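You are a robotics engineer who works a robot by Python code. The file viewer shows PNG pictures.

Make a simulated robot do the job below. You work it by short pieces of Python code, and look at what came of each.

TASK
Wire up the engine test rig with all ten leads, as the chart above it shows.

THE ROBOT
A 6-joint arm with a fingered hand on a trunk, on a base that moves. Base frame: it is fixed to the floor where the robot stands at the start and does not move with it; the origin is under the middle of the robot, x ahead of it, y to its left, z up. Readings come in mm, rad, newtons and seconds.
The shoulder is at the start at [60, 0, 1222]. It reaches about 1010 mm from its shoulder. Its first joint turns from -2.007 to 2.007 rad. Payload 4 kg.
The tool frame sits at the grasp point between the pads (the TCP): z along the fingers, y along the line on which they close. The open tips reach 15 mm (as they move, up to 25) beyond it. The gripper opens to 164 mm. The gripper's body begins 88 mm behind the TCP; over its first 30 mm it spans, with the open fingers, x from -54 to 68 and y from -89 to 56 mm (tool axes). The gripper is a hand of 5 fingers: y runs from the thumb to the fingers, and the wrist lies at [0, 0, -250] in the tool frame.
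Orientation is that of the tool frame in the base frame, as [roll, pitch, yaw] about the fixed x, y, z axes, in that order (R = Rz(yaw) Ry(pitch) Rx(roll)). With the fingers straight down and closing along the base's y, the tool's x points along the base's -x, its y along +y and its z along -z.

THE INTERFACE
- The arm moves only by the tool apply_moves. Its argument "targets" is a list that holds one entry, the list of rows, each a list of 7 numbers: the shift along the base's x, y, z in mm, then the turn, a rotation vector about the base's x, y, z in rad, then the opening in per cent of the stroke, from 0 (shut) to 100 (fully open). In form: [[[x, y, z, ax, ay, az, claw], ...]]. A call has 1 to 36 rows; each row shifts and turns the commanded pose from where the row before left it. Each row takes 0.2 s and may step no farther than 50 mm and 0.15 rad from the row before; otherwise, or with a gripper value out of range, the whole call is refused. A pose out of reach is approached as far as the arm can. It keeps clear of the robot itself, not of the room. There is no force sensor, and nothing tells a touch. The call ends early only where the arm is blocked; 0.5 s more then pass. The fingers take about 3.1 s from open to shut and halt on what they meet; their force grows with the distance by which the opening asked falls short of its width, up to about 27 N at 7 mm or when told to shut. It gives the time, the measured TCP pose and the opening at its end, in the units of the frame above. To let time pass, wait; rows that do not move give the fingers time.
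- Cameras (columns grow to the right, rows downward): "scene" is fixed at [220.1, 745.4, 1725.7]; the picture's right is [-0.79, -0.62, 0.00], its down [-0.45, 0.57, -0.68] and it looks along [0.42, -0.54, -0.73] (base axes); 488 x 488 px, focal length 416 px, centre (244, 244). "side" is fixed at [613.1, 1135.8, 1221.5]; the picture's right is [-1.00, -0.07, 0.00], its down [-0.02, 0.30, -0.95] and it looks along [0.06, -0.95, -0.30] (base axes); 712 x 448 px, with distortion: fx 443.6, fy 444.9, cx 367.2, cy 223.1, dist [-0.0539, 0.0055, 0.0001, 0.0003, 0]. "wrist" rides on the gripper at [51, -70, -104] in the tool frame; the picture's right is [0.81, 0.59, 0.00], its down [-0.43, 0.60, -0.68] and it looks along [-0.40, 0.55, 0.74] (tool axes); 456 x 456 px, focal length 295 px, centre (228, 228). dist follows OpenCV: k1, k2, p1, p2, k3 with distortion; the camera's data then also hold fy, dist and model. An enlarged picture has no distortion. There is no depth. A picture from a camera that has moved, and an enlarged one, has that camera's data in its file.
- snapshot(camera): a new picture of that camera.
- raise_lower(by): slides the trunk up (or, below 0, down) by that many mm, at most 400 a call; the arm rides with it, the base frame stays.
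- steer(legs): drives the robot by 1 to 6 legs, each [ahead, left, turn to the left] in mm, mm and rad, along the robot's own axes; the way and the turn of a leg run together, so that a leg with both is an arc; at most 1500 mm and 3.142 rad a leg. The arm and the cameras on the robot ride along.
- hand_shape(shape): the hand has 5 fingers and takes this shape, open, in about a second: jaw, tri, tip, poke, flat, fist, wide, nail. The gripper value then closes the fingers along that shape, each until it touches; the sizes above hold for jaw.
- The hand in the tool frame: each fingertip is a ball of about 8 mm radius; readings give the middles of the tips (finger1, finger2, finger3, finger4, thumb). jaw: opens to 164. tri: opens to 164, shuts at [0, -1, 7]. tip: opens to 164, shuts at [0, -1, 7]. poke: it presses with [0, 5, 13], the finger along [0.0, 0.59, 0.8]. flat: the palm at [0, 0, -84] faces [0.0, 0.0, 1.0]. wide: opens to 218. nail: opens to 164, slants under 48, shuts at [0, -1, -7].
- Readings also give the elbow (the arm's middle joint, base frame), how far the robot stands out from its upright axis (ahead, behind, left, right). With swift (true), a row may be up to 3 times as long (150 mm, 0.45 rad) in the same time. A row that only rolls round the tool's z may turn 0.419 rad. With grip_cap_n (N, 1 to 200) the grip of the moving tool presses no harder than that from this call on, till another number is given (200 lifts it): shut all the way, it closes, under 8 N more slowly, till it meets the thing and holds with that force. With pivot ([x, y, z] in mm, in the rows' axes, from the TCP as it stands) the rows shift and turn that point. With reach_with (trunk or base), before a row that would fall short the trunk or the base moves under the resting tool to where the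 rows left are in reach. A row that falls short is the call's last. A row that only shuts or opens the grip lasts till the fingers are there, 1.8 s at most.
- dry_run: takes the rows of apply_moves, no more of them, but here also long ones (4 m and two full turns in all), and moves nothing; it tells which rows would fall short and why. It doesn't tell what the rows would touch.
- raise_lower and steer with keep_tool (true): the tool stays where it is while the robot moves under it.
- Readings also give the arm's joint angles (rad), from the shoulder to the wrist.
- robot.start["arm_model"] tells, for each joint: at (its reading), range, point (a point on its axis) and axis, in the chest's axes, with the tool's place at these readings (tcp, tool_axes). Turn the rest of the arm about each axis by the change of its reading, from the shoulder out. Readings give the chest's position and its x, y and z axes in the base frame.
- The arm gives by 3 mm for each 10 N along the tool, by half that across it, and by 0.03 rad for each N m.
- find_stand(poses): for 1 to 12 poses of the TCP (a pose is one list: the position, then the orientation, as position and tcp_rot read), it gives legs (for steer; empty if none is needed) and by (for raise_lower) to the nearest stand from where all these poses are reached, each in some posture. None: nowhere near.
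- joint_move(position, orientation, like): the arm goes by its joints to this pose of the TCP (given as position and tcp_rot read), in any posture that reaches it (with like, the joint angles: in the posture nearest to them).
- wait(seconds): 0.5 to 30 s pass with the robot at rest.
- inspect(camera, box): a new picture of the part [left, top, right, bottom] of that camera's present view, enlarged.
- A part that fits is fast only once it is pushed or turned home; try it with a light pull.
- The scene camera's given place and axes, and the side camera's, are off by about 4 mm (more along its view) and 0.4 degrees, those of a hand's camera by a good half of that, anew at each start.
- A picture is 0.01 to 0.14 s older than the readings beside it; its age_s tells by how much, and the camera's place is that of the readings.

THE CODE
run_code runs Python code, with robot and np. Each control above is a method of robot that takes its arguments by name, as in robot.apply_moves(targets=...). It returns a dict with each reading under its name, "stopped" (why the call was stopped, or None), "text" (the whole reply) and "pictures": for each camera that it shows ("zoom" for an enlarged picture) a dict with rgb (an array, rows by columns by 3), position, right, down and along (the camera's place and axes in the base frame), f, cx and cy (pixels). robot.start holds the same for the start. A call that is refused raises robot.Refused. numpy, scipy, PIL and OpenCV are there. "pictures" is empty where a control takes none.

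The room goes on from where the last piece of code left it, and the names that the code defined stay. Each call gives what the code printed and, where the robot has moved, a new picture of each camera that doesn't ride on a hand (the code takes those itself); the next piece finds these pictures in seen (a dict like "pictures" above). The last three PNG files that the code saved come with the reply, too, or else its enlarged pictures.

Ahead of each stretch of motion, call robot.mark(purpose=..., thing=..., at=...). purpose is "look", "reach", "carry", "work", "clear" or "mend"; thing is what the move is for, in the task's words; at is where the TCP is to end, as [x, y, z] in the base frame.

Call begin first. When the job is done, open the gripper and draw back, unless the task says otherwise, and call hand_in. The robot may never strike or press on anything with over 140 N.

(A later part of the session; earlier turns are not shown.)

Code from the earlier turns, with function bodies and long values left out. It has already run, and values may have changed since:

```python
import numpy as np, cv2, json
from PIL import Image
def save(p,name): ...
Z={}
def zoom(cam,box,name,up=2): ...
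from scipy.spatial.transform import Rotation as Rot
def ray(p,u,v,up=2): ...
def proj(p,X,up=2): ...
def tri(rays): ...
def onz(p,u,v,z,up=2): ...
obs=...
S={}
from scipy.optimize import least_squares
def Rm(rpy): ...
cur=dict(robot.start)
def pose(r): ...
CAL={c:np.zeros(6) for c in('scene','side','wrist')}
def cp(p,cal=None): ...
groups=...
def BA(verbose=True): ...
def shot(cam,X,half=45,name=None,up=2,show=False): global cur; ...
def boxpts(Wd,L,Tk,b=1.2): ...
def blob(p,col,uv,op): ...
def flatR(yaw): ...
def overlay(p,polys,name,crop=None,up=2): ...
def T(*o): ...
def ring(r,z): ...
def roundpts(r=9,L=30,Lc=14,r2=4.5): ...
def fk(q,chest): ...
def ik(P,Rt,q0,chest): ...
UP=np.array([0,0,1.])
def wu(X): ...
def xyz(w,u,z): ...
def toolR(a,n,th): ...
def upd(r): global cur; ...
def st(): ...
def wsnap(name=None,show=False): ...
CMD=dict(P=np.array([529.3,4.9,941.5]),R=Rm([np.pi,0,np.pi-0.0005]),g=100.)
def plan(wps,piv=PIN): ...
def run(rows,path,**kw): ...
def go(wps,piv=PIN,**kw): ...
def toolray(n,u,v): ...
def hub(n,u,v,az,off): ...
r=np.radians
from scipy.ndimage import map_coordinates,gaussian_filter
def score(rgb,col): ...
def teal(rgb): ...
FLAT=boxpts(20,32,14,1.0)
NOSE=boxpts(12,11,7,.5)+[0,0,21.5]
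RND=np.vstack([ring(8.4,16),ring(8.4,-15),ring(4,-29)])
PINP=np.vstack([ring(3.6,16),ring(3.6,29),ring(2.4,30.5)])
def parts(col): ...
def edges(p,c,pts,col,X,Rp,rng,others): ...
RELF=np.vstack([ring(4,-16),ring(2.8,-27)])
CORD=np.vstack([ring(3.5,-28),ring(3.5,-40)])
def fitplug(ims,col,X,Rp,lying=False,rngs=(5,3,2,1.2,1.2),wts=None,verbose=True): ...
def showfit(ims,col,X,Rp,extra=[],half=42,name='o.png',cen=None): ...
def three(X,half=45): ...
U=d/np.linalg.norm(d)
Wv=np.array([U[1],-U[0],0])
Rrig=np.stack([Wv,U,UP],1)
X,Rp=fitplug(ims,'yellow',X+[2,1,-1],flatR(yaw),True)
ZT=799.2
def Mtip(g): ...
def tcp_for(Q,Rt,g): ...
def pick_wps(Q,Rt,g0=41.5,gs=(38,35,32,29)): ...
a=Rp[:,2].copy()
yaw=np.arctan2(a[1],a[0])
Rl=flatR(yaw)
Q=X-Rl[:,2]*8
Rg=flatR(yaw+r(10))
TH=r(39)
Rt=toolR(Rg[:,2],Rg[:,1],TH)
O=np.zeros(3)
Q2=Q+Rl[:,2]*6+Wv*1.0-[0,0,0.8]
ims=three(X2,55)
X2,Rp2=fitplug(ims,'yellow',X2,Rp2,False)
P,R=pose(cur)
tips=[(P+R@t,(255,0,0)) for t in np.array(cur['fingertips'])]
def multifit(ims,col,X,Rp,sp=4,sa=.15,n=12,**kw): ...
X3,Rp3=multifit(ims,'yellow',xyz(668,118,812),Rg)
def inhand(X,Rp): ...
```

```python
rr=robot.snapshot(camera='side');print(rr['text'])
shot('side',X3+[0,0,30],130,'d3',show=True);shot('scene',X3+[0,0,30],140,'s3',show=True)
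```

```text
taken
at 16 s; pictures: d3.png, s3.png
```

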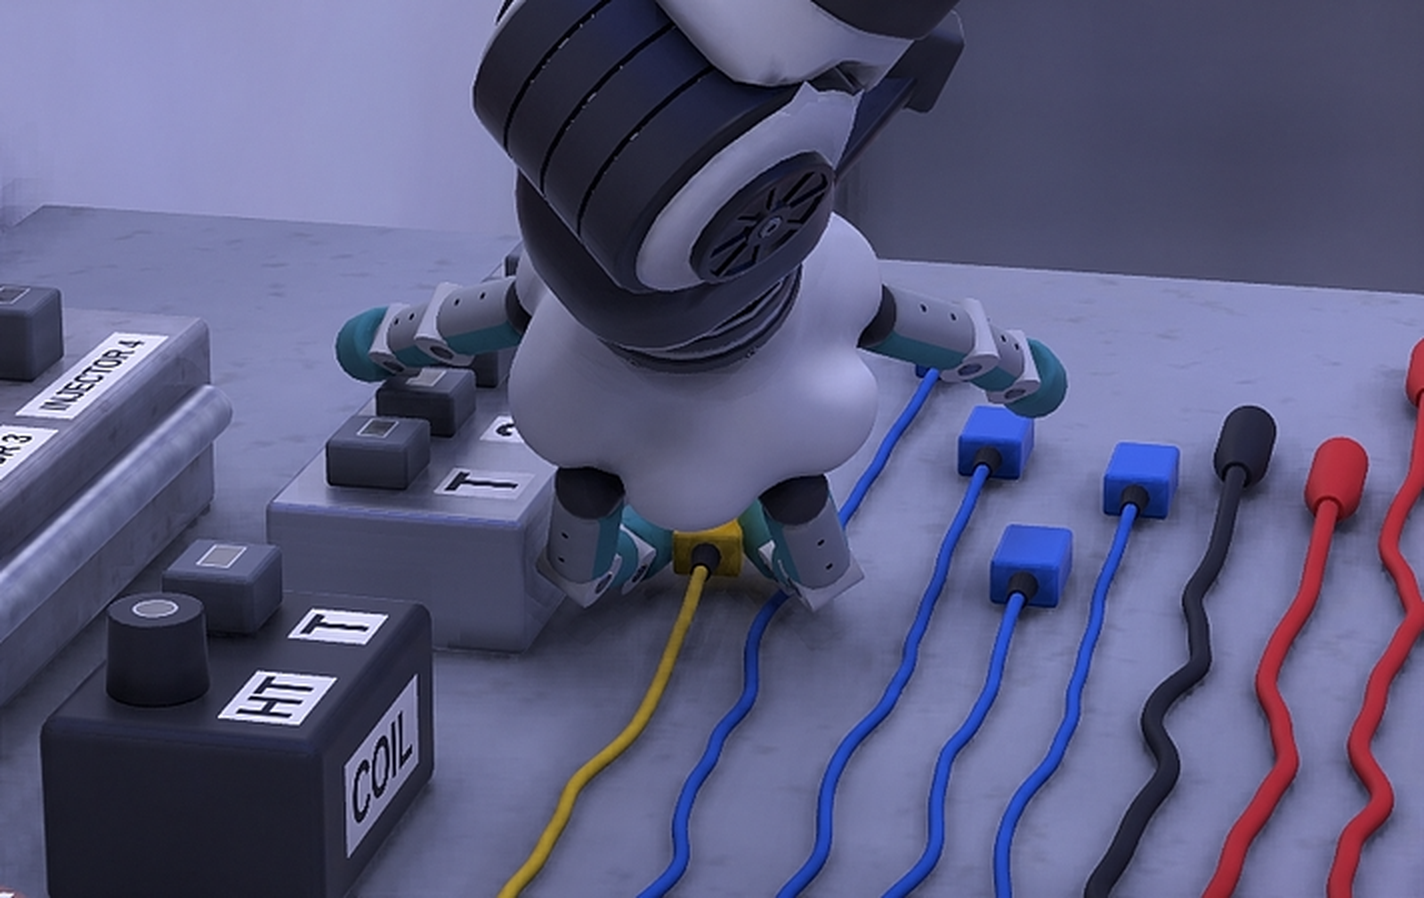

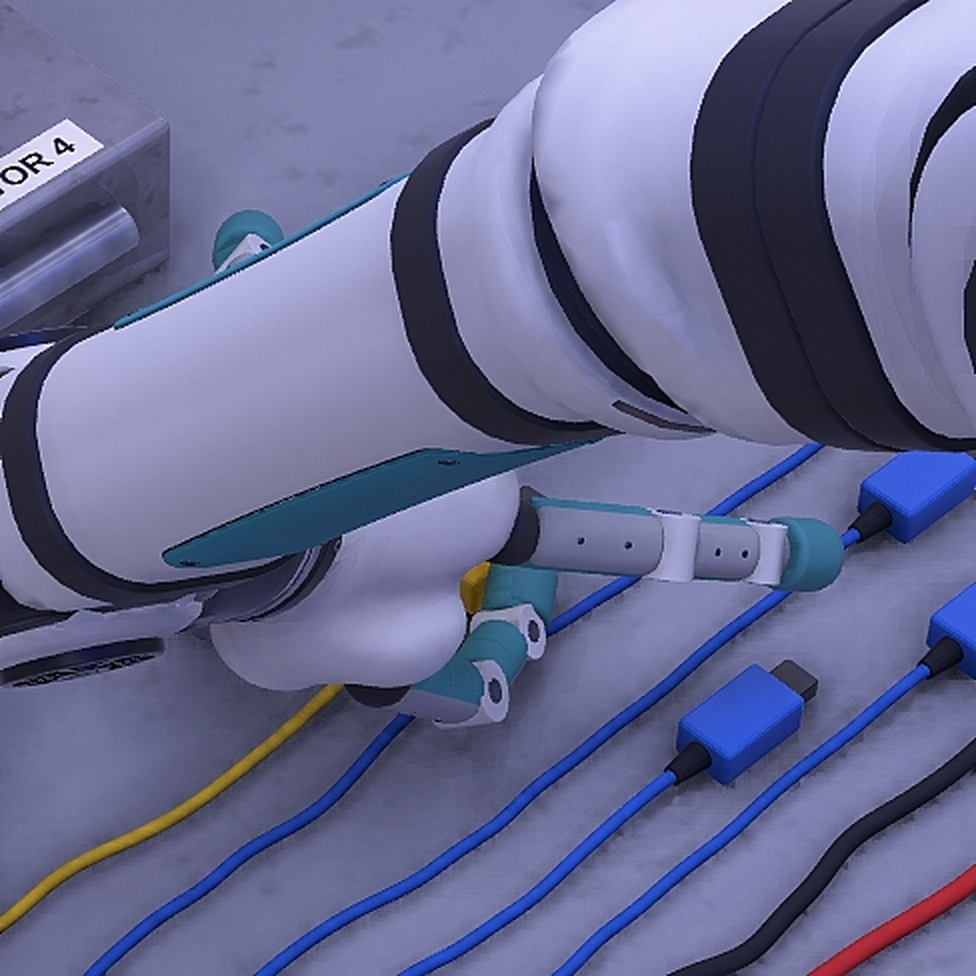

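```python
def oz(n,u,v,z): return wu(onz(cp(Z[n]),u,v,z)).round(0).tolist()
print('sock',{k:wu(S[k]).round(1).tolist() for k in list(S)[:20]})
print('cover top z',wu(T(('s_eng',121,517),('d_eng',360,499))),'inj top',wu(T(('s_eng',245,725),('d_eng',663,737))),'coil',wu(T(('s_coil',276,689),('d_unit',359,774))),'dist',wu(T(('s_dist',261,594),('d_dist',584,498))))
print('cover',oz('s_eng',100,565,910),oz('s_eng',872,125,908),oz('s_eng',748,38,910),oz('d_eng',35,505,908),'bottom',oz('s_eng',125,635,861))
print('block',oz('s_eng',203,765,861),oz('s_coil',716,20,861),oz('d_eng',3,715,861),'rail',wu(T(('s_eng',287,772),('d_eng',722,795))),wu(T(('s_coil',678,112),('d_eng',1218,362))))
print('coil',oz('s_coil',265,725,849),oz('s_coil',120,597,849),oz('s_coil',527,552,849))
print('unit',oz('s_unit',216,613,838),oz('s_unit',52,492,838),oz('s_unit',757,243,838))
print('dist',[round(float(np.linalg.norm((onz(cp(Z['s_dist']),u,v,868)-S['M'])[:2])),0) for u,v in[(93,410),(450,130),(330,617),(700,320)]])
print('sockets',oz('s_unit',116,470,853),oz('s_unit',166,497,853),oz('s_unit',224,462,853),'spark r',[round(float(np.linalg.norm((onz(cp(Z['s_eng']),u,v,918.5)-S['S1'])[:2])),0) for u,v in[(96,397),(168,388)]])
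print('hole',oz('s_unit',144,455,854),oz('s_unit',160,471,854),oz('s_unit',195,451,854),'ring',[round(float(np.linalg.norm((onz(cp(Z['s_dist']),u,v,882)-S['A'])[:2])),1) for u,v in[(212,330),(255,324),(190,335)]])
print('wall',wu(tri([ray(cp(Z['scene0']),63,218,1),ray(cp(Z['side0']),129,225,1)])[0]))
```

```text
sock {'A': [794.7, 608.5, 881.9], 'B': [794.8, 551.4, 881.8], 'C': [737.9, 551.5, 881.9], 'D': [737.9, 608.3, 881.8], 'M': [766.5, 579.8, 887.9], 'S1': [957.3, 429.9, 918.7], 'S2': [957.1, 339.8, 918.8], 'S3': [957.2, 249.6, 918.6], 'S4': [957.0, 159.3, 918.6], 'I1': [871.0, 429.4, 882.2], 'I2': [870.8, 339.0, 882.1], 'I3': [870.8, 249.3, 882.3], 'I4': [871.1, 159.2, 882.3], 'HT': [754.4, 358.9, 870.2], 'CT': [754.2, 310.4, 866.0], 'UT': [756.3, 170.2, 853.9], 'U2': [756.6, 121.9, 853.9], 'U4': [756.8, 73.5, 853.8], 'U1': [756.8, 25.9, 853.9], 'U3': [756.6, -22.0, 853.9]}
cover top z [908.5 465.5 911.3] inj top [834.5 470.8 861.3] coil [714.7 372.6 849.2] dist [728.1 642.4 869.1]
cover [895.0, 484.0, 910.0] [898.0, 109.0, 908.0] [978.0, 111.0, 910.0] [984.0, 479.0, 908.0] bottom [904.0, 479.0, 861.0]
block [830.0, 492.0, 861.0] [830.0, 99.0, 861.0] [989.0, 494.0, 861.0] rail [821.5 466.1 844.7] [821.  122.9 841.2]
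coil [707.0, 383.0, 849.0] [772.0, 384.0, 849.0] [706.0, 287.0, 849.0]
unit [708.0, 196.0, 838.0] [780.0, 198.0, 838.0] [709.0, -50.0, 838.0]
dist [77.0, 78.0, 77.0, 77.0]
sockets [763.0, 187.0, 853.0] [744.0, 183.0, 853.0] [743.0, 160.0, 853.0] spark r [13.0, 14.0]
hole [761.0, 177.0, 854.0] [752.0, 178.0, 854.0] [752.0, 164.0, 854.0] ring [5.2, 5.6, 10.7]
wall [1011.7  580.1  973.8]
at 16 s; pictures: none, as the robot has not moved
```

```python
BOX={'table':([390,-215,700],[1010,805,ZT]),'wall':([1010,-500,700],[1100,1000,1500]),'cover':([896,107,861],[985,484,911.3]),'block':([828,97,800],[992,494,861.3]),'rail':([813,120,834],[829,468,851]),
'coil':([705,285,800],[774,385,849.2]),'unit':([707.5,-51,800],[781,198,838])}
CYL={'dist':(wu(S['M'])[:2],79,800,869)}
for k in list(S)[:20]:
    s=wu(S[k])
    if k[0] in 'UI' or k=='CT': BOX['s'+k]=(s-[12.5,14.5,22],s+[12.5,14.5,0])
    else: CYL['s'+k]=(s[:2],13,s[2]-22,s[2])
def plugged(k):
    s=wu(S[k])
    if k[0] in 'UI' or k=='CT': BOX['p'+k]=(s-[7,10,0],s+[7,10,32]);CYL['r'+k]=(s[:2],4,s[2],s[2]+46)
    else: CYL['p'+k]=(s[:2],8.5,s[2],s[2]+45)
def finger(az,tip):
    e=np.array([np.cos(az),np.sin(az),0]);B=44*e+[0,0,-89];D=np.array(tip)-B;L=np.linalg.norm(D);d=D/L
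    o=e-(e@d)*d;o/=np.linalg.norm(o)
    qs=np.linspace(0,1.6,81);ex=52+34*np.cos(qs)+22.5*np.cos(1.46*qs);ey=-34*np.sin(qs)-22.5*np.sin(1.46*qs)
    q=np.interp(-L,-np.hypot(ex,ey),qs);a0=-np.arctan2(np.interp(q,qs,ey),np.interp(q,qs,ex))
    p1=B+52*(np.cos(a0)*d+np.sin(a0)*o);p2=p1+34*(np.cos(a0-q)*d+np.sin(a0-q)*o)
    return [B,B*.67+p1*.33,B*.33+p1*.67,p1,(p1+p2)/2,p2,(p2+tip)/2,np.array(tip)]
AZ=r(np.array([-18,54,126,198,270]))
def tips_for(g):
    rho=8+.82*g;t=[[rho*np.cos(a),rho*np.sin(a),7] for a in AZ];t[0]=[110,-36,-8];t[3]=[-110,-36,-8];return np.array(t)
def handpts(tips):
    pts=[];rad=[];nm=[]
    for i,(az,t) in enumerate(zip(AZ,np.array(tips,float))):
        pts+=finger(az,t);rad+=[10,9.5,9.5,10,9,9,9,9];nm+=['f%d.%d'%(i+1,j) for j in range(8)]
    for a in np.arange(10)*np.pi/5: pts.append([38*np.cos(a),38*np.sin(a),-103]);rad.append(19);nm.append('palm')
    for q,rr,n in[([55,-75,-110],18,'cam'),([62,-84,-122],14,'cam'),([0,0,-150],36,'neck'),([0,0,-195],50,'wrist'),([0,0,-250],58,'wrist')]: pts.append(q);rad.append(rr);nm.append(n)
    return np.array(pts,float),np.array(rad,float),nm
def clear(path,tips=None,thr=6,skip=(),sub=2):
    out={}
    pp=[]
    for i,(P,R,g) in enumerate(path):
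        if i and sub>1:
            P0,R0,g0=path[i-1];pp.append((i-.5,(P0+P)/2,Rot.from_rotvec(Rot.from_matrix(R@R0.T).as_rotvec()/2).as_matrix()@R0,g0))
        pp.append((i,P,R,g))
    H=None if tips is None else handpts(tips)
    for i,P,R,g in pp:
        pts,rad,nm=H if H is not None else handpts(tips_for(g))
        X=(pts@R.T+P)@Rrig
        for k in list(BOX)+list(CYL):
            if k in skip: continue
            if k in BOX:
                lo,hi=map(np.array,BOX[k]);q=np.maximum(lo-X,X-hi)
            else:
                c,rr,z0,z1=CYL[k];q=np.stack([np.linalg.norm(X[:,:2]-c,axis=1)-rr,np.maximum(z0-X[:,2],X[:,2]-z1)],1)
            d=np.linalg.norm(np.maximum(q,0),axis=1)+np.minimum(q.max(1),0)-rad
            for j in np.nonzero(d<thr)[0]:
                key=(k,nm[j].split('.')[0])
                if key not in out or d[j]<out[key][0]: out[key]=(round(float(d[j]),1),nm[j],i)
    return {k[0]+'/'+v[1]:(v[0],v[2]) for k,v in out.items()}
print('now',clear([(*pose(cur),0)],cur['fingertips']))
xh=np.array([0,14,13.]);Rh=toolR(np.array([0,0,1.]),np.array([0,1.,0]),r(39)).T   # rough in-hand pose
def sockR(yaw=0): 
    n=np.cos(yaw)*Wv+np.sin(yaw)*U;return np.stack([np.cross(n,-UP),n,-UP],1)
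Rins=sockR()@Rh.T
Q0=CMD['P']+CMD['R']@xh
wps=[(Q0+[0,0,20]-8*Wv,None,None,10),(Q0+[0,0,60]-10*Wv-15*U,None,None,22),(S['UT']+[0,0,27+50]-20*Wv-20*U,Rins,None,30),(S['UT']+[0,0,27+22],Rins,None,20)]
rows,path=plan(wps,xh);print(len(rows),clear(path,cur['fingertips'],12));print(robot.dry_run(targets=[rows])['text'])
print('inserted',clear([(S['UT']+[0,0,16]-Rins@xh,Rins,0)],cur['fingertips'],12))
```

```text
now {'unit/f3.3': (3.4, 0), 'sU2/f4.7': (-4.2, 0)}
24 {'unit/f3.3': (5.1, 0), 'sU2/f4.7': (1.5, 0)}
every row is in reach
fingertips at the last pose, as now bent (base frame): [[749.0, 144.0, 882.0], [771.0, 66.0, 911.0], [767.0, 34.0, 911.0], [712.0, -43.0, 885.0], [761.0, 51.0, 912.0]]
inserted {'unit/f4.7': (4.4, 0)}
at 16 s; pictures: scene, side
```

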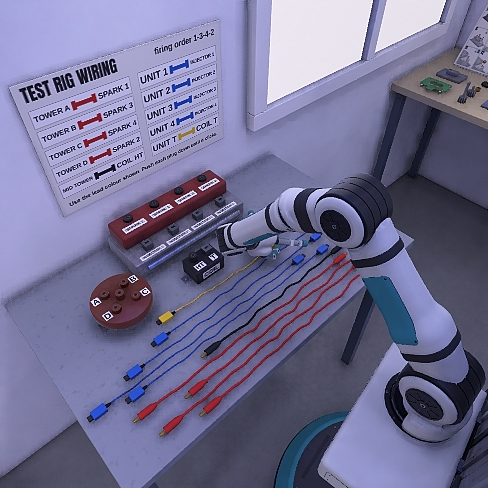

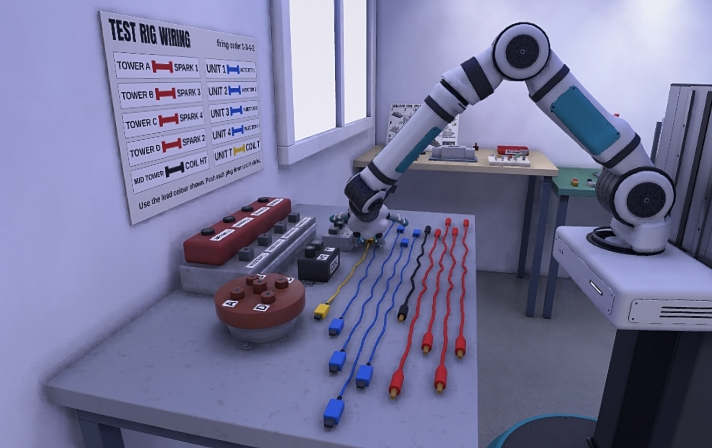

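```python
robot.mark(purpose='carry',thing='yellow lead plug to UNIT T',at=(S['UT']+[0,0,16]-Rins@xh).round(0).tolist())
go([(Q0+[0,0,20]-2*Wv,None,None,10),(Q0+[0,0,70]-10*Wv-15*U,None,None,22)],xh);st()
P,R=pose(cur);ims=three(P+R@xh,55)
X3,Rp3=multifit(ims,'yellow',P+R@xh,R@Rh);showfit(ims,'yellow',X3,Rp3,half=55);inhand(X3,Rp3)
```

```text
t 18.2 err [-0.9 -0.4  1.1] [-0.08, 0.0, -0.07] w 13.6
t 18.2 pos [666.9, 0.5, 903.6] rot [-2.25, 0.0, 3.138] w 13.6 
 tips [[88.8, -29.3, 4.9], [16.7, 15.2, 4.1], [-16.6, 16.0, 5.5], [-88.0, -28.9, 5.0], [0.1, 9.5, -2.1]] 
 q [0.138, 0.504, 0.0, 1.812, -1.101, 1.044, -1.0]
inliers 36
fit n [23, 18, 0] mad 0.09 X(wu) [659.2 104.1 881.2] axis [0.101, -0.994, -0.044]
in hand [-0.5 16.7 15. ] theta 36.4 skew 3.0 width axis [1.0, 0.03, -0.04] tips in plug [[17.6, -7.7, -7.0], [-15.7, -6.2, -8.1], [1.1, -16.0, -9.5]]
at 18 s; pictures: scene, side, o.png
```

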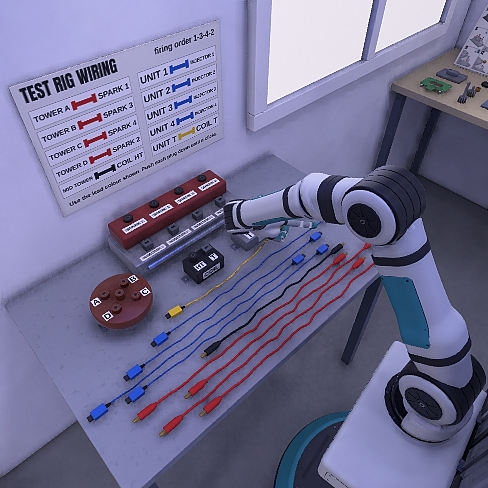

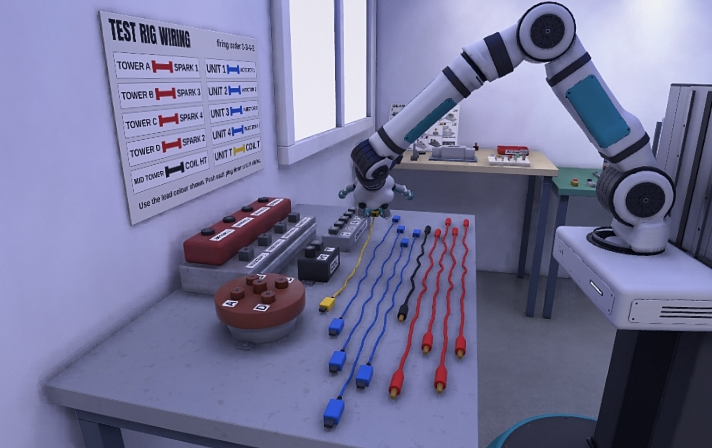

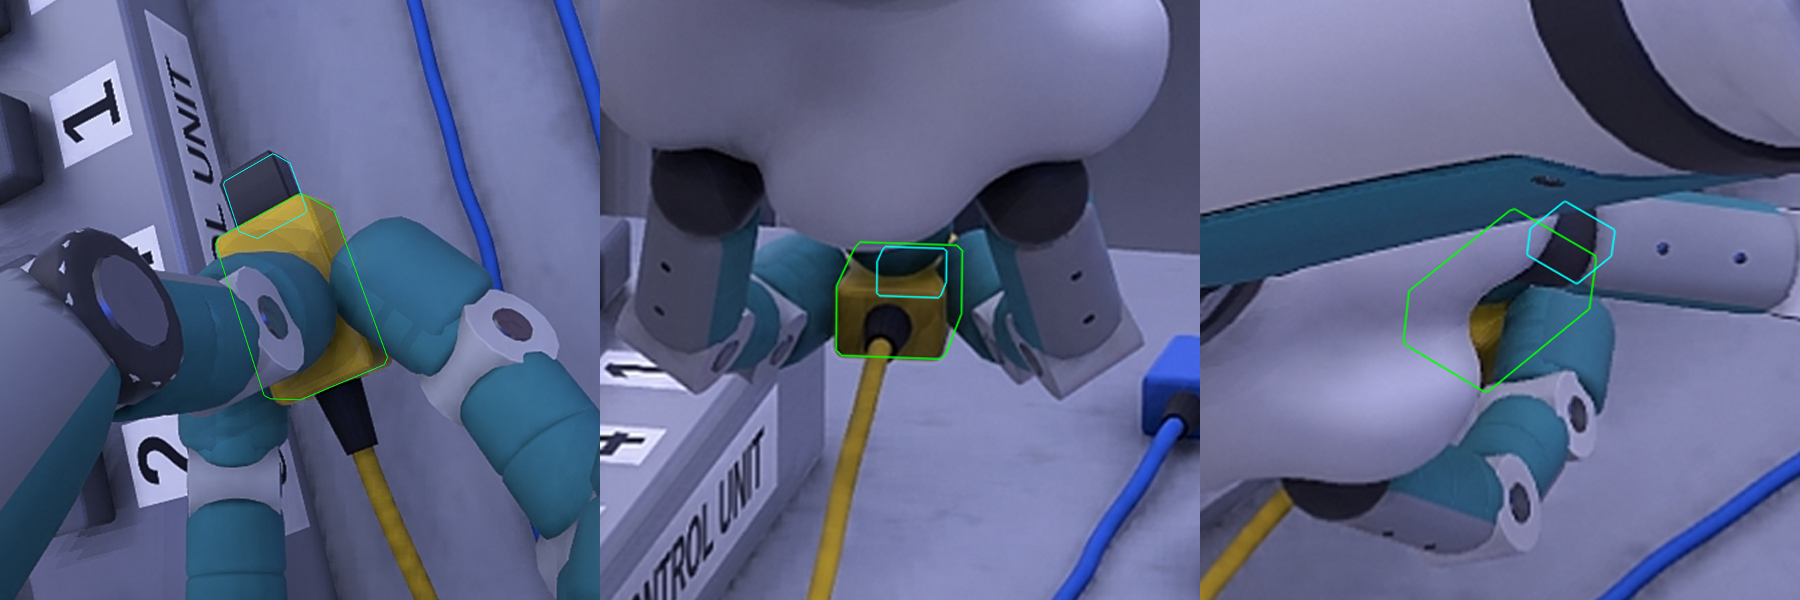

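```python
xh,Rh=inhand(X3,Rp3)
Rins=sockR()@Rh.T
wps=[(S['UT']+[0,0,27+35]-25*Wv-20*U,Rins,None,30),(S['UT']+[0,0,27+14],Rins,None,16)]
rows,path=plan(wps,xh);print(len(rows),clear(path,cur['fingertips'],12))
run(rows,path);st()
P,R=pose(cur);ims=three(P+R@xh-[0,0,15],55)
X3,Rp3=multifit(ims,'yellow',P+R@xh,R@Rh,sp=2,sa=.08)
def sockpoly(k,dz=0):
    if k[0] in 'UI' or k=='CT': return (np.array([S[k]+a*4.5*Wv+b*7*U+[0,0,dz] for a in(-1,1) for b in(-1,1)]),(255,0,0))
    return (ring(5.2,dz)+S[k],(255,0,0))
showfit(ims,'yellow',X3,Rp3,[sockpoly('UT')],half=55,cen=X3-[0,0,15]);inhand(X3,Rp3)
```

```text
in hand [-0.5 16.7 15. ] theta 36.4 skew 3.0 width axis [1.0, 0.03, -0.04] tips in plug [[17.6, -7.7, -7.0], [-15.7, -6.2, -8.1], [1.1, -16.0, -9.5]]
19 {}
t 22.3 err [-1.8  0.8  0.7] [0.02, 0.04, 0.05] w 12.1
t 22.3 pos [749.9, 54.3, 897.8] rot [2.507, 0.052, 1.415] w 12.1 
 tips [[88.8, -29.3, 4.9], [16.1, 13.9, 4.7], [-14.8, 15.7, 4.8], [-88.0, -28.9, 5.0], [0.3, 9.8, -0.4]] 
 q [0.372, 0.368, 0.0, 1.909, 0.361, 0.25, -0.56]
inliers 37
fit n [16, 16, 8] mad 0.07 X(wu) [756.4 166.5 894.7] axis [-0.13, 0.145, -0.981]
in hand [-4.7 17.6 17.1] theta 43.9 skew 11.3 width axis [0.97, 0.05, -0.22] tips in plug [[22.8, -8.7, -2.1], [-7.2, -10.9, -9.4], [8.3, -16.9, -6.1]]
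at 22 s; pictures: scene, side, o.png
```

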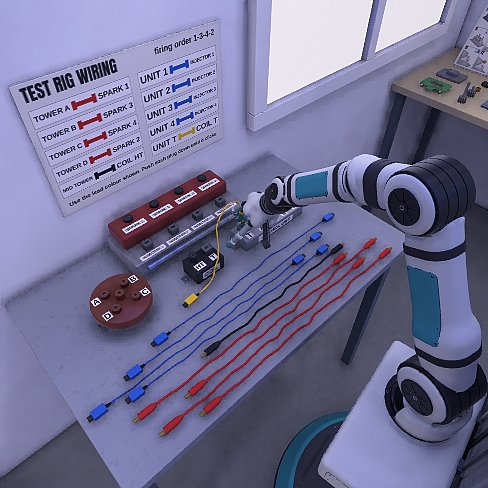

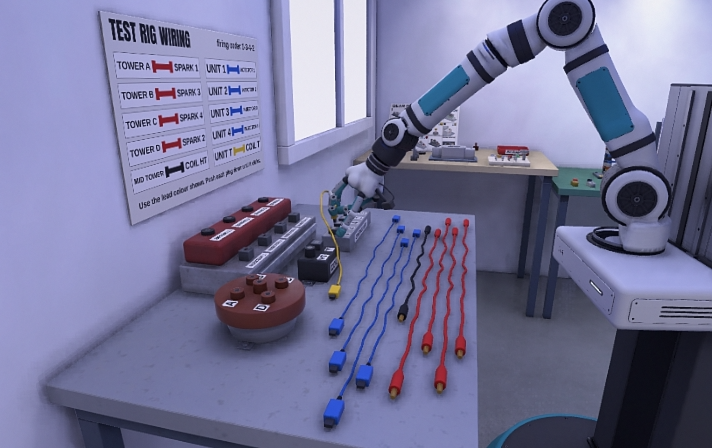

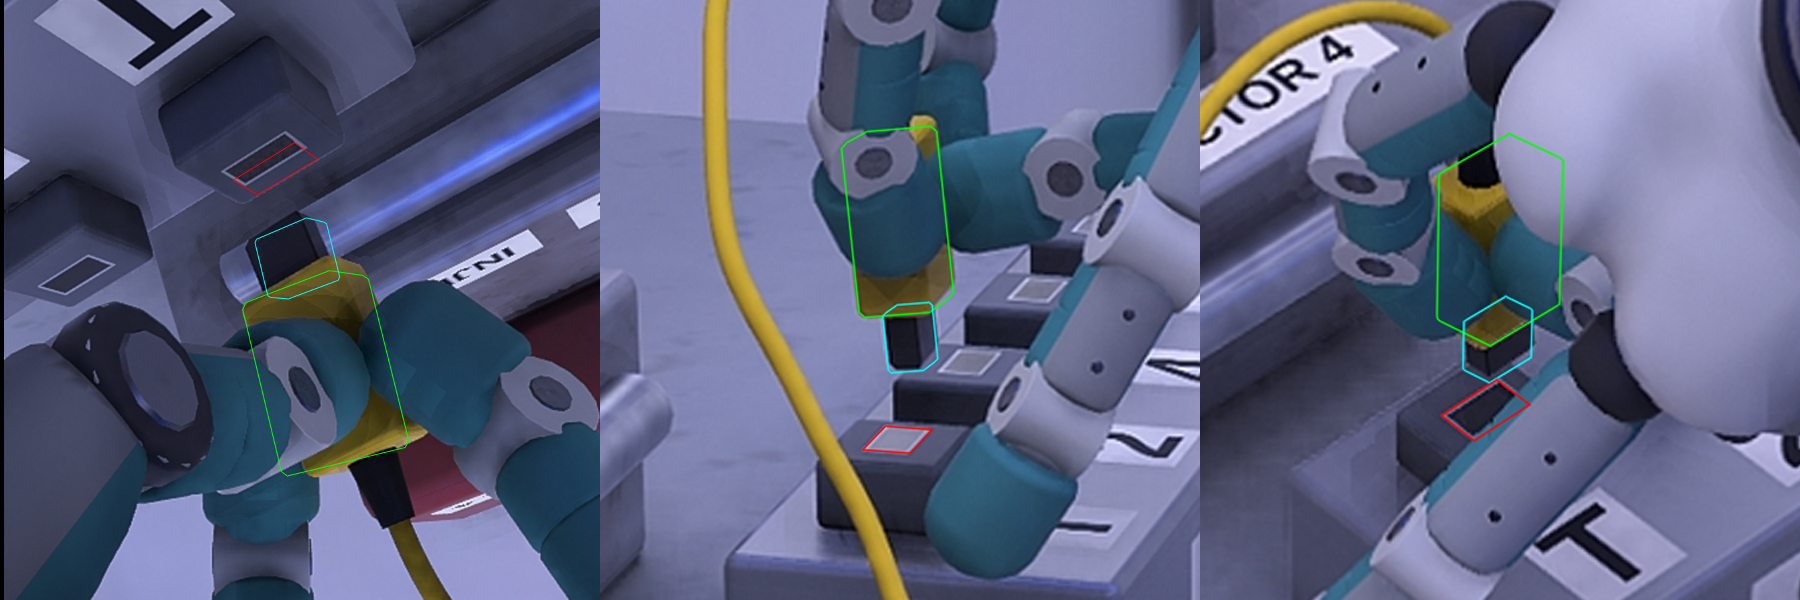

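```python
def outline(k):
    if k[0] in 'UI' or k=='CT':
        t=np.linspace(-1,1,12,endpoint=False);a,b=4.3,6.8
        q=np.vstack([np.stack([a+0*t,b*t],1),np.stack([-a*t,b+0*t],1),np.stack([-a+0*t,-b*t],1),np.stack([a*t,-b+0*t],1)])
        return q[:,:1]*Wv+q[:,1:]*U
    t=np.linspace(0,2*np.pi,48,endpoint=False);return 4.9*np.stack([np.cos(t),np.sin(t),0*t],1)
def findsock(p,k,rng=5):
    c=cp(p);X=S[k];dep=(X-c['position'])@c['along'];s=c['f']/dep
    uv=proj(c,X+outline(k),1);u0=proj(c,X,1);Hh,Ww=p['rgb'].shape[:2]
    if dep<30 or not(8<u0[0]<Ww-8 and 8<u0[1]<Hh-8): return None
    g=np.log(p['rgb'].astype(float).min(-1)+10);rid=np.clip(gaussian_filter(g,max(.6,.2*s))-gaussian_filter(g,max(1.5,.8*s)),-.05,.22)
    def sc(D): 
        q=uv[None]+D[:,None]-.5;return map_coordinates(rid,[q[...,1],q[...,0]],order=1).mean(1)
    t=np.arange(-rng*s,rng*s,.7);D=np.stack(np.meshgrid(t,t),-1).reshape(-1,2);b=D[np.argmax(sc(D))]
    t=np.arange(-1,1.01,.1);D=b+np.stack(np.meshgrid(t,t),-1).reshape(-1,2);v=sc(D);b=D[np.argmax(v)]
    return u0+b,b/s,v.max()
Z['w4']=ims[0];Z['w3']=Z['w']
for n in ['w2','w3','w4']:
    for k in list(S)[:20]:
        f=findsock(Z[n],k)
        if f is not None: print(n,k,(f[0]*2).round(1),f[1].round(1),round(f[2],3))
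for n,ks in[('s_unit',['UT','U2','U4','U1','U3']),('d_unit',['UT','U2','U3']),('s_dist',['A','M']),('d_dist',['A','M']),('s_eng',['S1','S4'])]:
    for k in ks: f=findsock(Z[n],k,2);print(n,k,(f[0]*2).round(1),f[1].round(1),round(f[2],3))
```

```text
w2 UT [273.4 703.7] [0.2 0.5] 0.173
w2 U2 [227.4 547.7] [-0.   0.4] 0.164
w2 U4 [187.  410.6] [-0.2  0.5] 0.175
w2 U1 [162.4 297.4] [3.4 3. ] 0.056
w2 U3 [115.5 170.3] [-2.4 -3.7] 0.044
w3 UT [153.8 699.1] [ 4.  -5.1] 0.02
w3 U2 [114. 520.] [ 1.2 -1.4] 0.11
w3 U4 [ 87.9 345.4] [ 1.1 -1.2] 0.167
w3 U1 [ 64.1 187.4] [ 0.8 -1.6] 0.142
w3 U3 [42.5 43.6] [ 0.4 -1.6] 0.114
w4 S4 [860.2 759.5] [ 5.4 -1. ] 0.045
w4 I4 [709.9 584.7] [ 5.3 -2.6] 0.027
w4 UT [388.3 250.3] [-2.1 -1.9] 0.173
w4 U2 [107.5 423.6] [-2.8 -1.4] 0.169
s_unit UT [169.9 452.1] [ 0.2 -0.2] 0.174
s_unit U2 [282.5 379.1] [ 0.1 -0.1] 0.167
s_unit U4 [391.5 308.4] [0.  0.1] 0.151
s_unit U1 [496.6 240.5] [0.3 0. ] 0.147
s_unit U3 [598.1 174.7] [ 0.2 -0.2] 0.143
d_unit UT [462.3 392. ] [-0.  -0.1] 0.129
d_unit U2 [523.8 327. ] [ 0.2 -0.1] 0.136
d_unit U3 [682.2 158.9] [ 0.1 -0. ] 0.08
s_dist A [233.7 326.9] [ 0.3 -0. ] 0.199
s_dist M [382.9 318.1] [0.2 0.3] 0.201
d_dist A [336.6 315.4] [-0.1 -0.2] 0.199
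d_dist M [536.6 239.1] [0. 0.] 0.203
s_eng S1 [132.  392.4] [0.6 0.3] 0.19
s_eng S4 [689.2  91.8] [0.3 0. ] 0.184
at 22 s; pictures: none, as the robot has not moved
```

```python
SK=list(S)[:20]
for k in SK:
    o=[]
    for n,u,v in obs[k]:
        c=cp(Z[n]);f=findsock(Z[n],k,3)
        if f is not None and f[2]>.09 and np.linalg.norm(f[0]*2-[u,v])<5: o.append((n,*(f[0]*2)))
        else: o.append((n,u,v))
    obs[k]=o
def addobs(p,name,ks=None,thr=.125):
    Z[name]=p;got=[]
    for k in ks or SK:
        f=findsock(p,k)
        if f is not None and f[2]>thr and not any(o[0]==name for o in obs[k]): obs[k].append((name,*(f[0]*2)));got.append(k)
    return got
print(addobs(Z['w3'],'w3',['U2','U4','U1','U3'],.1),addobs(Z['w4'],'w4',['UT','U2']))
for k in('lab3a','lab3b'): obs[k]=[o for o in obs[k] if o[0]!='w2']
def BA2():
    keys=list(obs)
    pk={}
    for k in keys:
        for n,u,v in obs[k]:
            if Z[n]['cam']=='wrist': pk.setdefault(tuple(Z[n]['pose'][0]),len(pk))
    x0=np.concatenate([CAL['scene'],CAL['side'],CAL['wrist']]+[S[k] for k in keys]+[np.zeros(6*len(pk))]);o=18+3*len(keys)
    byim={}
    for i,k in enumerate(keys):
        for n,u,v in obs[k]: byim.setdefault(n,[]).append((i,u,v))
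    byim={n:np.array(v) for n,v in byim.items()}
    def res(x,lab=False):
        cal=dict(scene=x[:6],side=x[6:12],wrist=x[12:18]);out=[];P=x[18:o].reshape(-1,3);L={}
        for c,s in(('scene',1),('side',1),('wrist',.55)): out.append(cal[c]/(s*np.array([.005,.005,.005,3,3,6])))
        for n,ob in byim.items():
            c=cp(Z[n],cal);X=P[ob[:,0].astype(int)];wr=Z[n]['cam']=='wrist'
            if wr:
                j=pk[tuple(Z[n]['pose'][0])];d=x[o+6*j:o+6*j+6];T0=Z[n]['pose'][0];X=Rot.from_rotvec(d[3:]).apply(X-T0)+T0+d[:3]
            dep=(X-c['position'])@c['along'];e=(proj(c,X)-ob[:,1:])/(2*c['f'])*dep[:,None];L[n]=np.abs(e).max()
            out.append((e/((0.2+dep[:,None]*.0007) if wr else .35)).ravel())
        out.append((x[o:].reshape(-1,6)/[.7,.7,.7,.0015,.0015,.0015]).ravel())
        for g in groups:
            z=P[[keys.index(k) for k in g],2];out.append((z-z.mean())/.3)
        return L if lab else np.concatenate(out)
    s=least_squares(res,x0,loss='soft_l1',x_scale='jac',max_nfev=25)
    for i,c in enumerate(('scene','side','wrist')): CAL[c]=s.x[6*i:6*i+6].copy();print(c,np.round(np.degrees(CAL[c][:3]),2).tolist(),CAL[c][3:])
    for i,k in enumerate(keys): S[k]=s.x[18+3*i:21+3*i].copy()
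    print({n:round(float(v),1) for n,v in res(s.x,True).items() if v>.8});print('pose offs',s.x[o:].reshape(-1,6)[:,:3].round(1).tolist())
    print({k:wu(S[k]).round(1).tolist() for k in('A','S1','S4','I1','CT','UT','U3')})
BA2()
```

```text
['U2', 'U4', 'U1', 'U3'] ['UT', 'U2']
scene [-0.03, 0.15, 0.05] [-0.1 -1.5 -4.8]
side [-0.1, 0.17, 0.03] [-1.7  3.   0.4]
wrist [-0.13, 0.16, -0.0] [2.6 2.1 2.1]
{'w_eng': 1.0, 'w_unit': 1.1, 's_unit': 1.0}
pose offs [[-0.4, 0.3, 0.2], [0.1, 0.1, 0.2], [1.6, 0.1, 0.4], [-0.2, 0.2, -0.5], [-0.1, -1.0, -0.4]]
{'A': [793.2, 606.6, 881.1], 'S1': [954.6, 428.4, 918.0], 'S4': [954.0, 158.9, 918.0], 'I1': [868.3, 428.8, 881.9], 'CT': [752.2, 309.7, 865.6], 'UT': [754.0, 170.1, 853.8], 'U3': [753.9, -21.5, 853.8]}
at 22 s; pictures: none, as the robot has not moved
```

```python
def cp(p,cal=None):
    sh=p.get('shift',0) if cal is None else 0
    cal=CAL if cal is None else cal
    c=cal[p['cam']]
    M=np.stack([p['right'],p['down'],p['along']],1)
    M2=M@Rot.from_rotvec(c[:3]).as_matrix()
    return dict(position=p['position']+M@c[3:]+sh,right=M2[:,0],down=M2[:,1],along=M2[:,2],f=p['f'],cx=p['cx'],cy=p['cy'])
def anchor(ims,k):
    for p in ims:
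        p.pop('shift',None);f=findsock(p,k,4 if p['cam']=='wrist' else 1.5)
        if f is not None and f[2]>.09:
            c=cp(p);p['shift']=-(f[1][0]*c['right']+f[1][1]*c['down']);print(p['cam'],f[1].round(1),round(f[2],2),end='; ')
        else: print(p['cam'],'no socket',end='; ')
    print()
_score=score
def score(rgb,col):
    if col=='nose':
        f=rgb.astype(float);g=f.mean(-1);return (66-g)/100
    return _score(rgb,col)
def report(k,X,Rp,rnd=False):
    tip=X+Rp[:,2]*(30.5 if rnd else 27);a=Rrig.T@Rp[:,2];n=Rrig.T@Rp[:,1]
    print('tip-socket (w,u,z)',(wu(tip)-wu(S[k])).round(1),'lean w,u deg',np.degrees(a[:2]).round(1),'' if rnd else 'yaw %.1f'%np.degrees(np.arctan2(n[1],n[0])))
anchor(ims,'UT')
P,R=pose(cur);X3,Rp3=multifit(ims,'yellow',P+R@xh,R@Rh,sp=2,sa=.08,n=20)
showfit(ims,'yellow',X3,Rp3,[sockpoly('UT')],half=36,cen=X3-[0,0,12]);inhand(X3,Rp3);report('UT',X3,Rp3)
```

```text
wrist [-0.1 -0.7] 0.19; side [ 0. -0.] 0.11; scene [ 0.1 -0.1] 0.12; 
inliers 40
fit n [21, 18, 5] mad 0.12 X(wu) [753.4 169.6 896.3] axis [-0.09, -0.033, -0.995]
in hand [-1.6 16.2 13.9] theta 41.5 skew 1.1 width axis [0.99, -0.07, -0.09] tips in plug [[18.6, -5.9, -5.0], [-12.3, -7.8, -6.7], [3.6, -14.0, -6.4]]
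tip-socket (w,u,z) [-3.  -1.4 15.7] lean w,u deg [-5.1 -1.9] yaw 6.0
at 22 s; pictures: o.png
```

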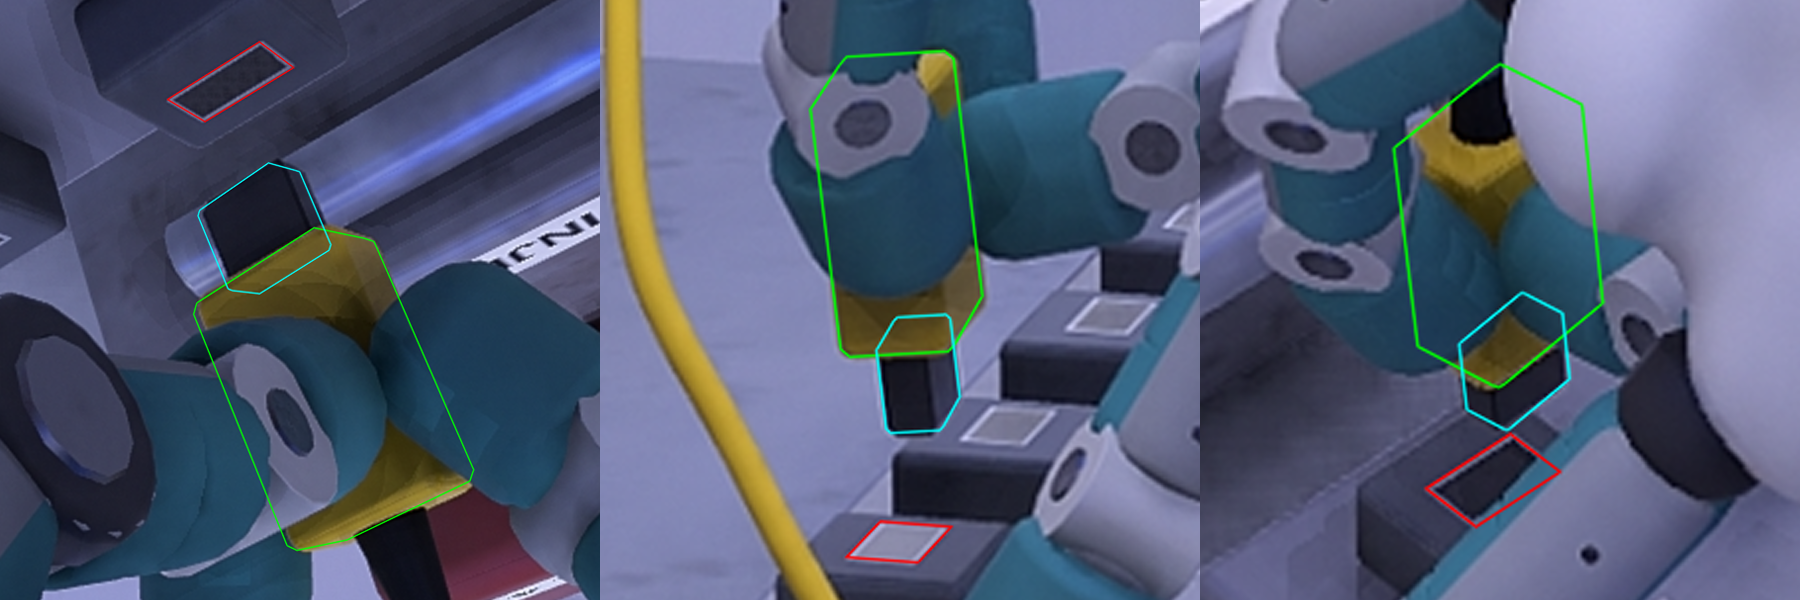

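```python
def edges(p,c,pts,col,X,Rp,rng,others):
    key='sc'+col
    if 'teal' not in p: p['teal']=teal(p['rgb']).astype(float);p['gray']=gaussian_filter(p['rgb'].astype(float).mean(-1),.7)
    grad=col in('nose','black')
    if not grad and key not in p: p[key]=gaussian_filter(score(p['rgb'],col),0.7)
    uv=proj(c,pts@Rp.T+X,1);idx=cv2.convexHull(uv.astype(np.float32),returnPoints=False)[:,0];cen=uv.mean(0)
    s=c['f']/((X-c['position'])@c['along']);out=[];Hh,Ww=p['gray'].shape
    oh=[cv2.convexHull(proj(c,o@Rp.T+X,1).astype(np.float32)) for o in others]
    acc=0;Qs=[];Ns=[];Ms=[]
    for i,j in zip(idx,np.roll(idx,-1)):
        L=np.linalg.norm(uv[j]-uv[i])
        if L<1e-6: continue
        t=(uv[j]-uv[i])/L;n=np.array([t[1],-t[0]]);n*=np.sign(n@(uv[i]-cen))
        while acc<L:
            f=acc/L;acc+=1.0*s;q=uv[i]+f*(uv[j]-uv[i])
            if not(4<q[0]<Ww-4 and 4<q[1]<Hh-4): continue
            if any(cv2.pointPolygonTest(h,(float(q[0]),float(q[1])),True)>-0.7*s for h in oh): continue
            Qs.append(q);Ns.append(n);Ms.append(pts[i]+f*(pts[j]-pts[i]))
        acc-=L
    if not Qs: return []
    Qs=np.array(Qs);Ns=np.array(Ns);ts=np.linspace(-rng*s,rng*s,41);xy=Qs[:,None]+ts[None,:,None]*Ns[:,None]-.5
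    def mc(im,xy): return map_coordinates(im,[xy[...,1],xy[...,0]],order=1,mode='nearest')
    if grad:
        h=max(1.,.35*s)*Ns[:,None];gi=mc(p['gray'],xy-h);go_=mc(p['gray'],xy+h);V=np.log(go_+10)-np.log(gi+10);V[gi>80]=0
    else: V=mc(p[key],xy)
    for q,n,m,v in zip(Qs,Ns,Ms,V):
        if grad:
            k=1+np.nonzero((v[1:-1]>=v[:-2])&(v[1:-1]>v[2:])&(v[1:-1]>max(.15,.6*v.max())))[0]
            if not len(k): continue
            t0=ts[k[np.argmin(np.abs(ts[k]))]]
        else:
            k=np.nonzero((v[:-1]>0)&(v[1:]<=0))[0]
            if not len(k): continue
            k=k[np.argmin(np.abs(ts[k]))];t0=ts[k]+(ts[1]-ts[0])*v[k]/(v[k]-v[k+1])
        e=q+t0*n
        if mc(p['teal'],e+np.array([-.8,.6,1.2])[:,None]*s*n-.5).max()>.5: continue
        out.append((m,n,e,s))
    return out
def parts(col): return [(FLAT,col,[NOSE,RELF]),(NOSE,'nose',[FLAT])] if col in('blue','yellow') else [(RND,col,[PINP,CORD]),(PINP,'brass',[RND])]
def fitplug(ims,col,X,Rp,lying=False,rngs=(5,3,2,1.2,1.2),wts=None,verbose=True):
    cs=[cp(p) for p in ims];X=np.array(X,float);wts=wts or [1]*len(ims);rnd=col in('red','black')
    for rng in rngs:
        E=[]
        for p,c in zip(ims,cs):
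            e=[]
            for pts,cc,oth in parts(col):
                if cc=='nose' and rng>3.5: continue
                e+=edges(p,c,pts,cc,X,Rp,rng,oth)
            E.append([np.array(z) for z in zip(*e)] if len(e)>3 else None)
        def res(x):
            R2=Rot.from_rotvec(x[3:]).as_matrix()@Rp;o=[]
            for c,e,w in zip(cs,E,wts):
                if e is not None: o.append(w*((proj(c,e[0]@R2.T+X+x[:3],1)-e[2])*e[1]).sum(1)/e[3])
            o.append(x[:3]*.03);o.append(x[3:]*[100,100,1] if lying else x[3:]*1.0)
            if lying: o.append([(X[2]+x[2]-ZT-(8.4 if rnd else 7))*lying])
            if rnd:o.append([100*x[3:]@Rp[:,2]])
            return np.concatenate(o)
        s=least_squares(res,np.zeros(6),loss='cauchy',f_scale=max(.3,rng/5));X=X+s.x[:3];Rp=Rot.from_rotvec(s.x[3:]).as_matrix()@Rp
    if verbose: print('fit n',[0 if e is None else len(e[0]) for e in E],'mad',round(float(np.median(np.abs(s.fun[:-7]))),2),'X(wu)',wu(X),'axis',(Rrig.T@Rp[:,2]).round(3).tolist())
    return X,Rp
def multifit(ims,col,X,Rp,sp=2,sa=.08,n=10,**kw):
    best=None;rs=np.random.RandomState(0);cs=[cp(p) for p in ims]
    for i in range(n):
        X0=X+(rs.randn(3)*sp if i else 0);R0=Rot.from_rotvec(rs.randn(3)*sa*(i>0)*([0,0,1] if kw.get('lying') else 1)).as_matrix()@Rp
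        try: X1,R1=fitplug(ims,col,X0,R0,verbose=False,rngs=(5,3,2,1.2,1.2) if i%2 else (3,2,1.2,1.2),**kw)
        except Exception as e: continue
        sc=sum(len(edges(p,c,pts,cc,X1,R1,.5,oth)) for p,c in zip(ims,cs) for pts,cc,oth in parts(col))
        if best is None or sc>best[0]: best=(sc,X1,R1)
    print('inliers',best[0],end=' ');return fitplug(ims,col,best[1],best[2],rngs=(1.2,),**kw)
def showfit(ims,col,X,Rp,extra=[],half=42,name='o.png',cen=None):
    pol=[(pts@Rp.T+X,cl) for (pts,cc,o),cl in zip(parts(col),[(0,255,0),(0,255,255)])]
    Image.fromarray(np.hstack([overlay(p,pol+extra,None,(X if cen is None else cen,half)) for p in ims])).save(name)
X3,Rp3=multifit(ims,'yellow',X3,Rp3,n=16)
showfit(ims,'yellow',X3,Rp3,[sockpoly('UT')],half=36,cen=X3-[0,0,12]);inhand(X3,Rp3);report('UT',X3,Rp3)
```

```text
inliers 122 fit n [52, 49, 29] mad 0.12 X(wu) [753.3 169.7 896.4] axis [-0.091, -0.012, -0.996]
in hand [-1.5 16.2 13.8] theta 41.6 skew 2.3 width axis [0.99, -0.06, -0.1] tips in plug [[18.6, -5.7, -4.6], [-12.2, -7.8, -6.9], [3.7, -13.9, -6.3]]
tip-socket (w,u,z) [-3.2 -0.8 15.7] lean w,u deg [-5.2 -0.7] yaw 6.3
at 22 s; pictures: o.png
```

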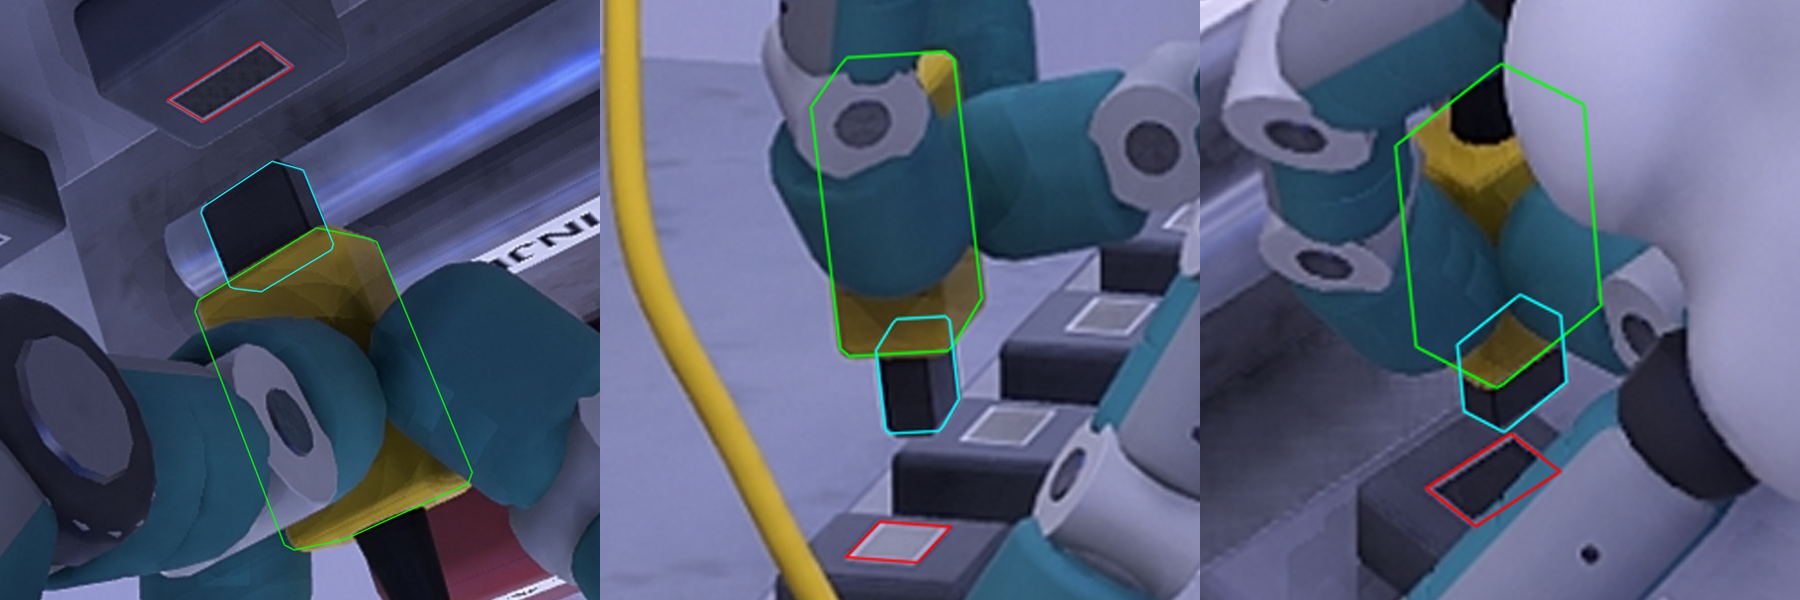

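```python
def setheld(X,Rp):
    "the held plug's pose relative to the commanded pose"
    global xc,Rc
    xc=CMD['R'].T@(X-CMD['P']);Rc=CMD['R'].T@Rp
def tipv(rnd=False): return xc+Rc[:,2]*(30.5 if rnd else 27)
setheld(X3,Rp3)
Rins=sockR()@Rc.T
rows,path=plan([(S['UT']+[0,0,8],Rins,None,5),(S['UT']+[0,0,3],Rins,None,3)],tipv())
print(clear(path,cur['fingertips'],8),'at home',clear([(S['UT']-[0,0,11]-Rins@tipv(),Rins,0)],cur['fingertips'],8))
run(rows,path);st()
def look(k,col,half=36,n=8,sp=1,sa=.04):
    global X3,Rp3,ims
    X=CMD['P']+CMD['R']@xc;Rp=CMD['R']@Rc;cen=(X+S[k])/2
    ims=three(cen,50);anchor(ims,k)
    X3,Rp3=multifit(ims,col,X,Rp,n=n,sp=sp,sa=sa)
    showfit(ims,col,X3,Rp3,[sockpoly(k)],half=half,cen=cen);inhand(X3,Rp3);report(k,X3,Rp3,col in('red','black'))
look('UT','yellow')
```

```text
{} at home {'unit/f4.7': (2.3, 0)}
t 23.6 err [-0.1 -0.   0.8] [-0.02, -0.03, -0.12] w 12.1
t 23.6 pos [752.9, 55.8, 883.5] rot [2.414, 0.04, 1.298] w 12.1 
 tips [[88.8, -29.3, 4.9], [15.0, 13.6, 4.0], [-14.8, 15.7, 4.8], [-88.0, -28.9, 5.0], [0.3, 9.8, -0.4]] 
 q [0.344, 0.375, 0.0, 1.988, 0.401, 0.052, -0.482]
wrist [-0.2 -2. ] 0.19; side [-0.1 -0.1] 0.11; scene [-0.3 -0.2] 0.11; 
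inliers 97 fit n [52, 41, 14] mad 0.18 X(wu) [754.  169.1 884.3] axis [0.008, 0.007, -1.0]
in hand [-2.  15.1 12.4] theta 41.3 skew 2.8 width axis [0.99, -0.07, -0.12] tips in plug [[18.0, -4.3, -4.5], [-11.8, -6.1, -6.8], [4.2, -12.0, -6.0]]
tip-socket (w,u,z) [ 0.2 -0.9  3.5] lean w,u deg [0.5 0.4] yaw 1.0
at 24 s; pictures: scene, side, o.png
```

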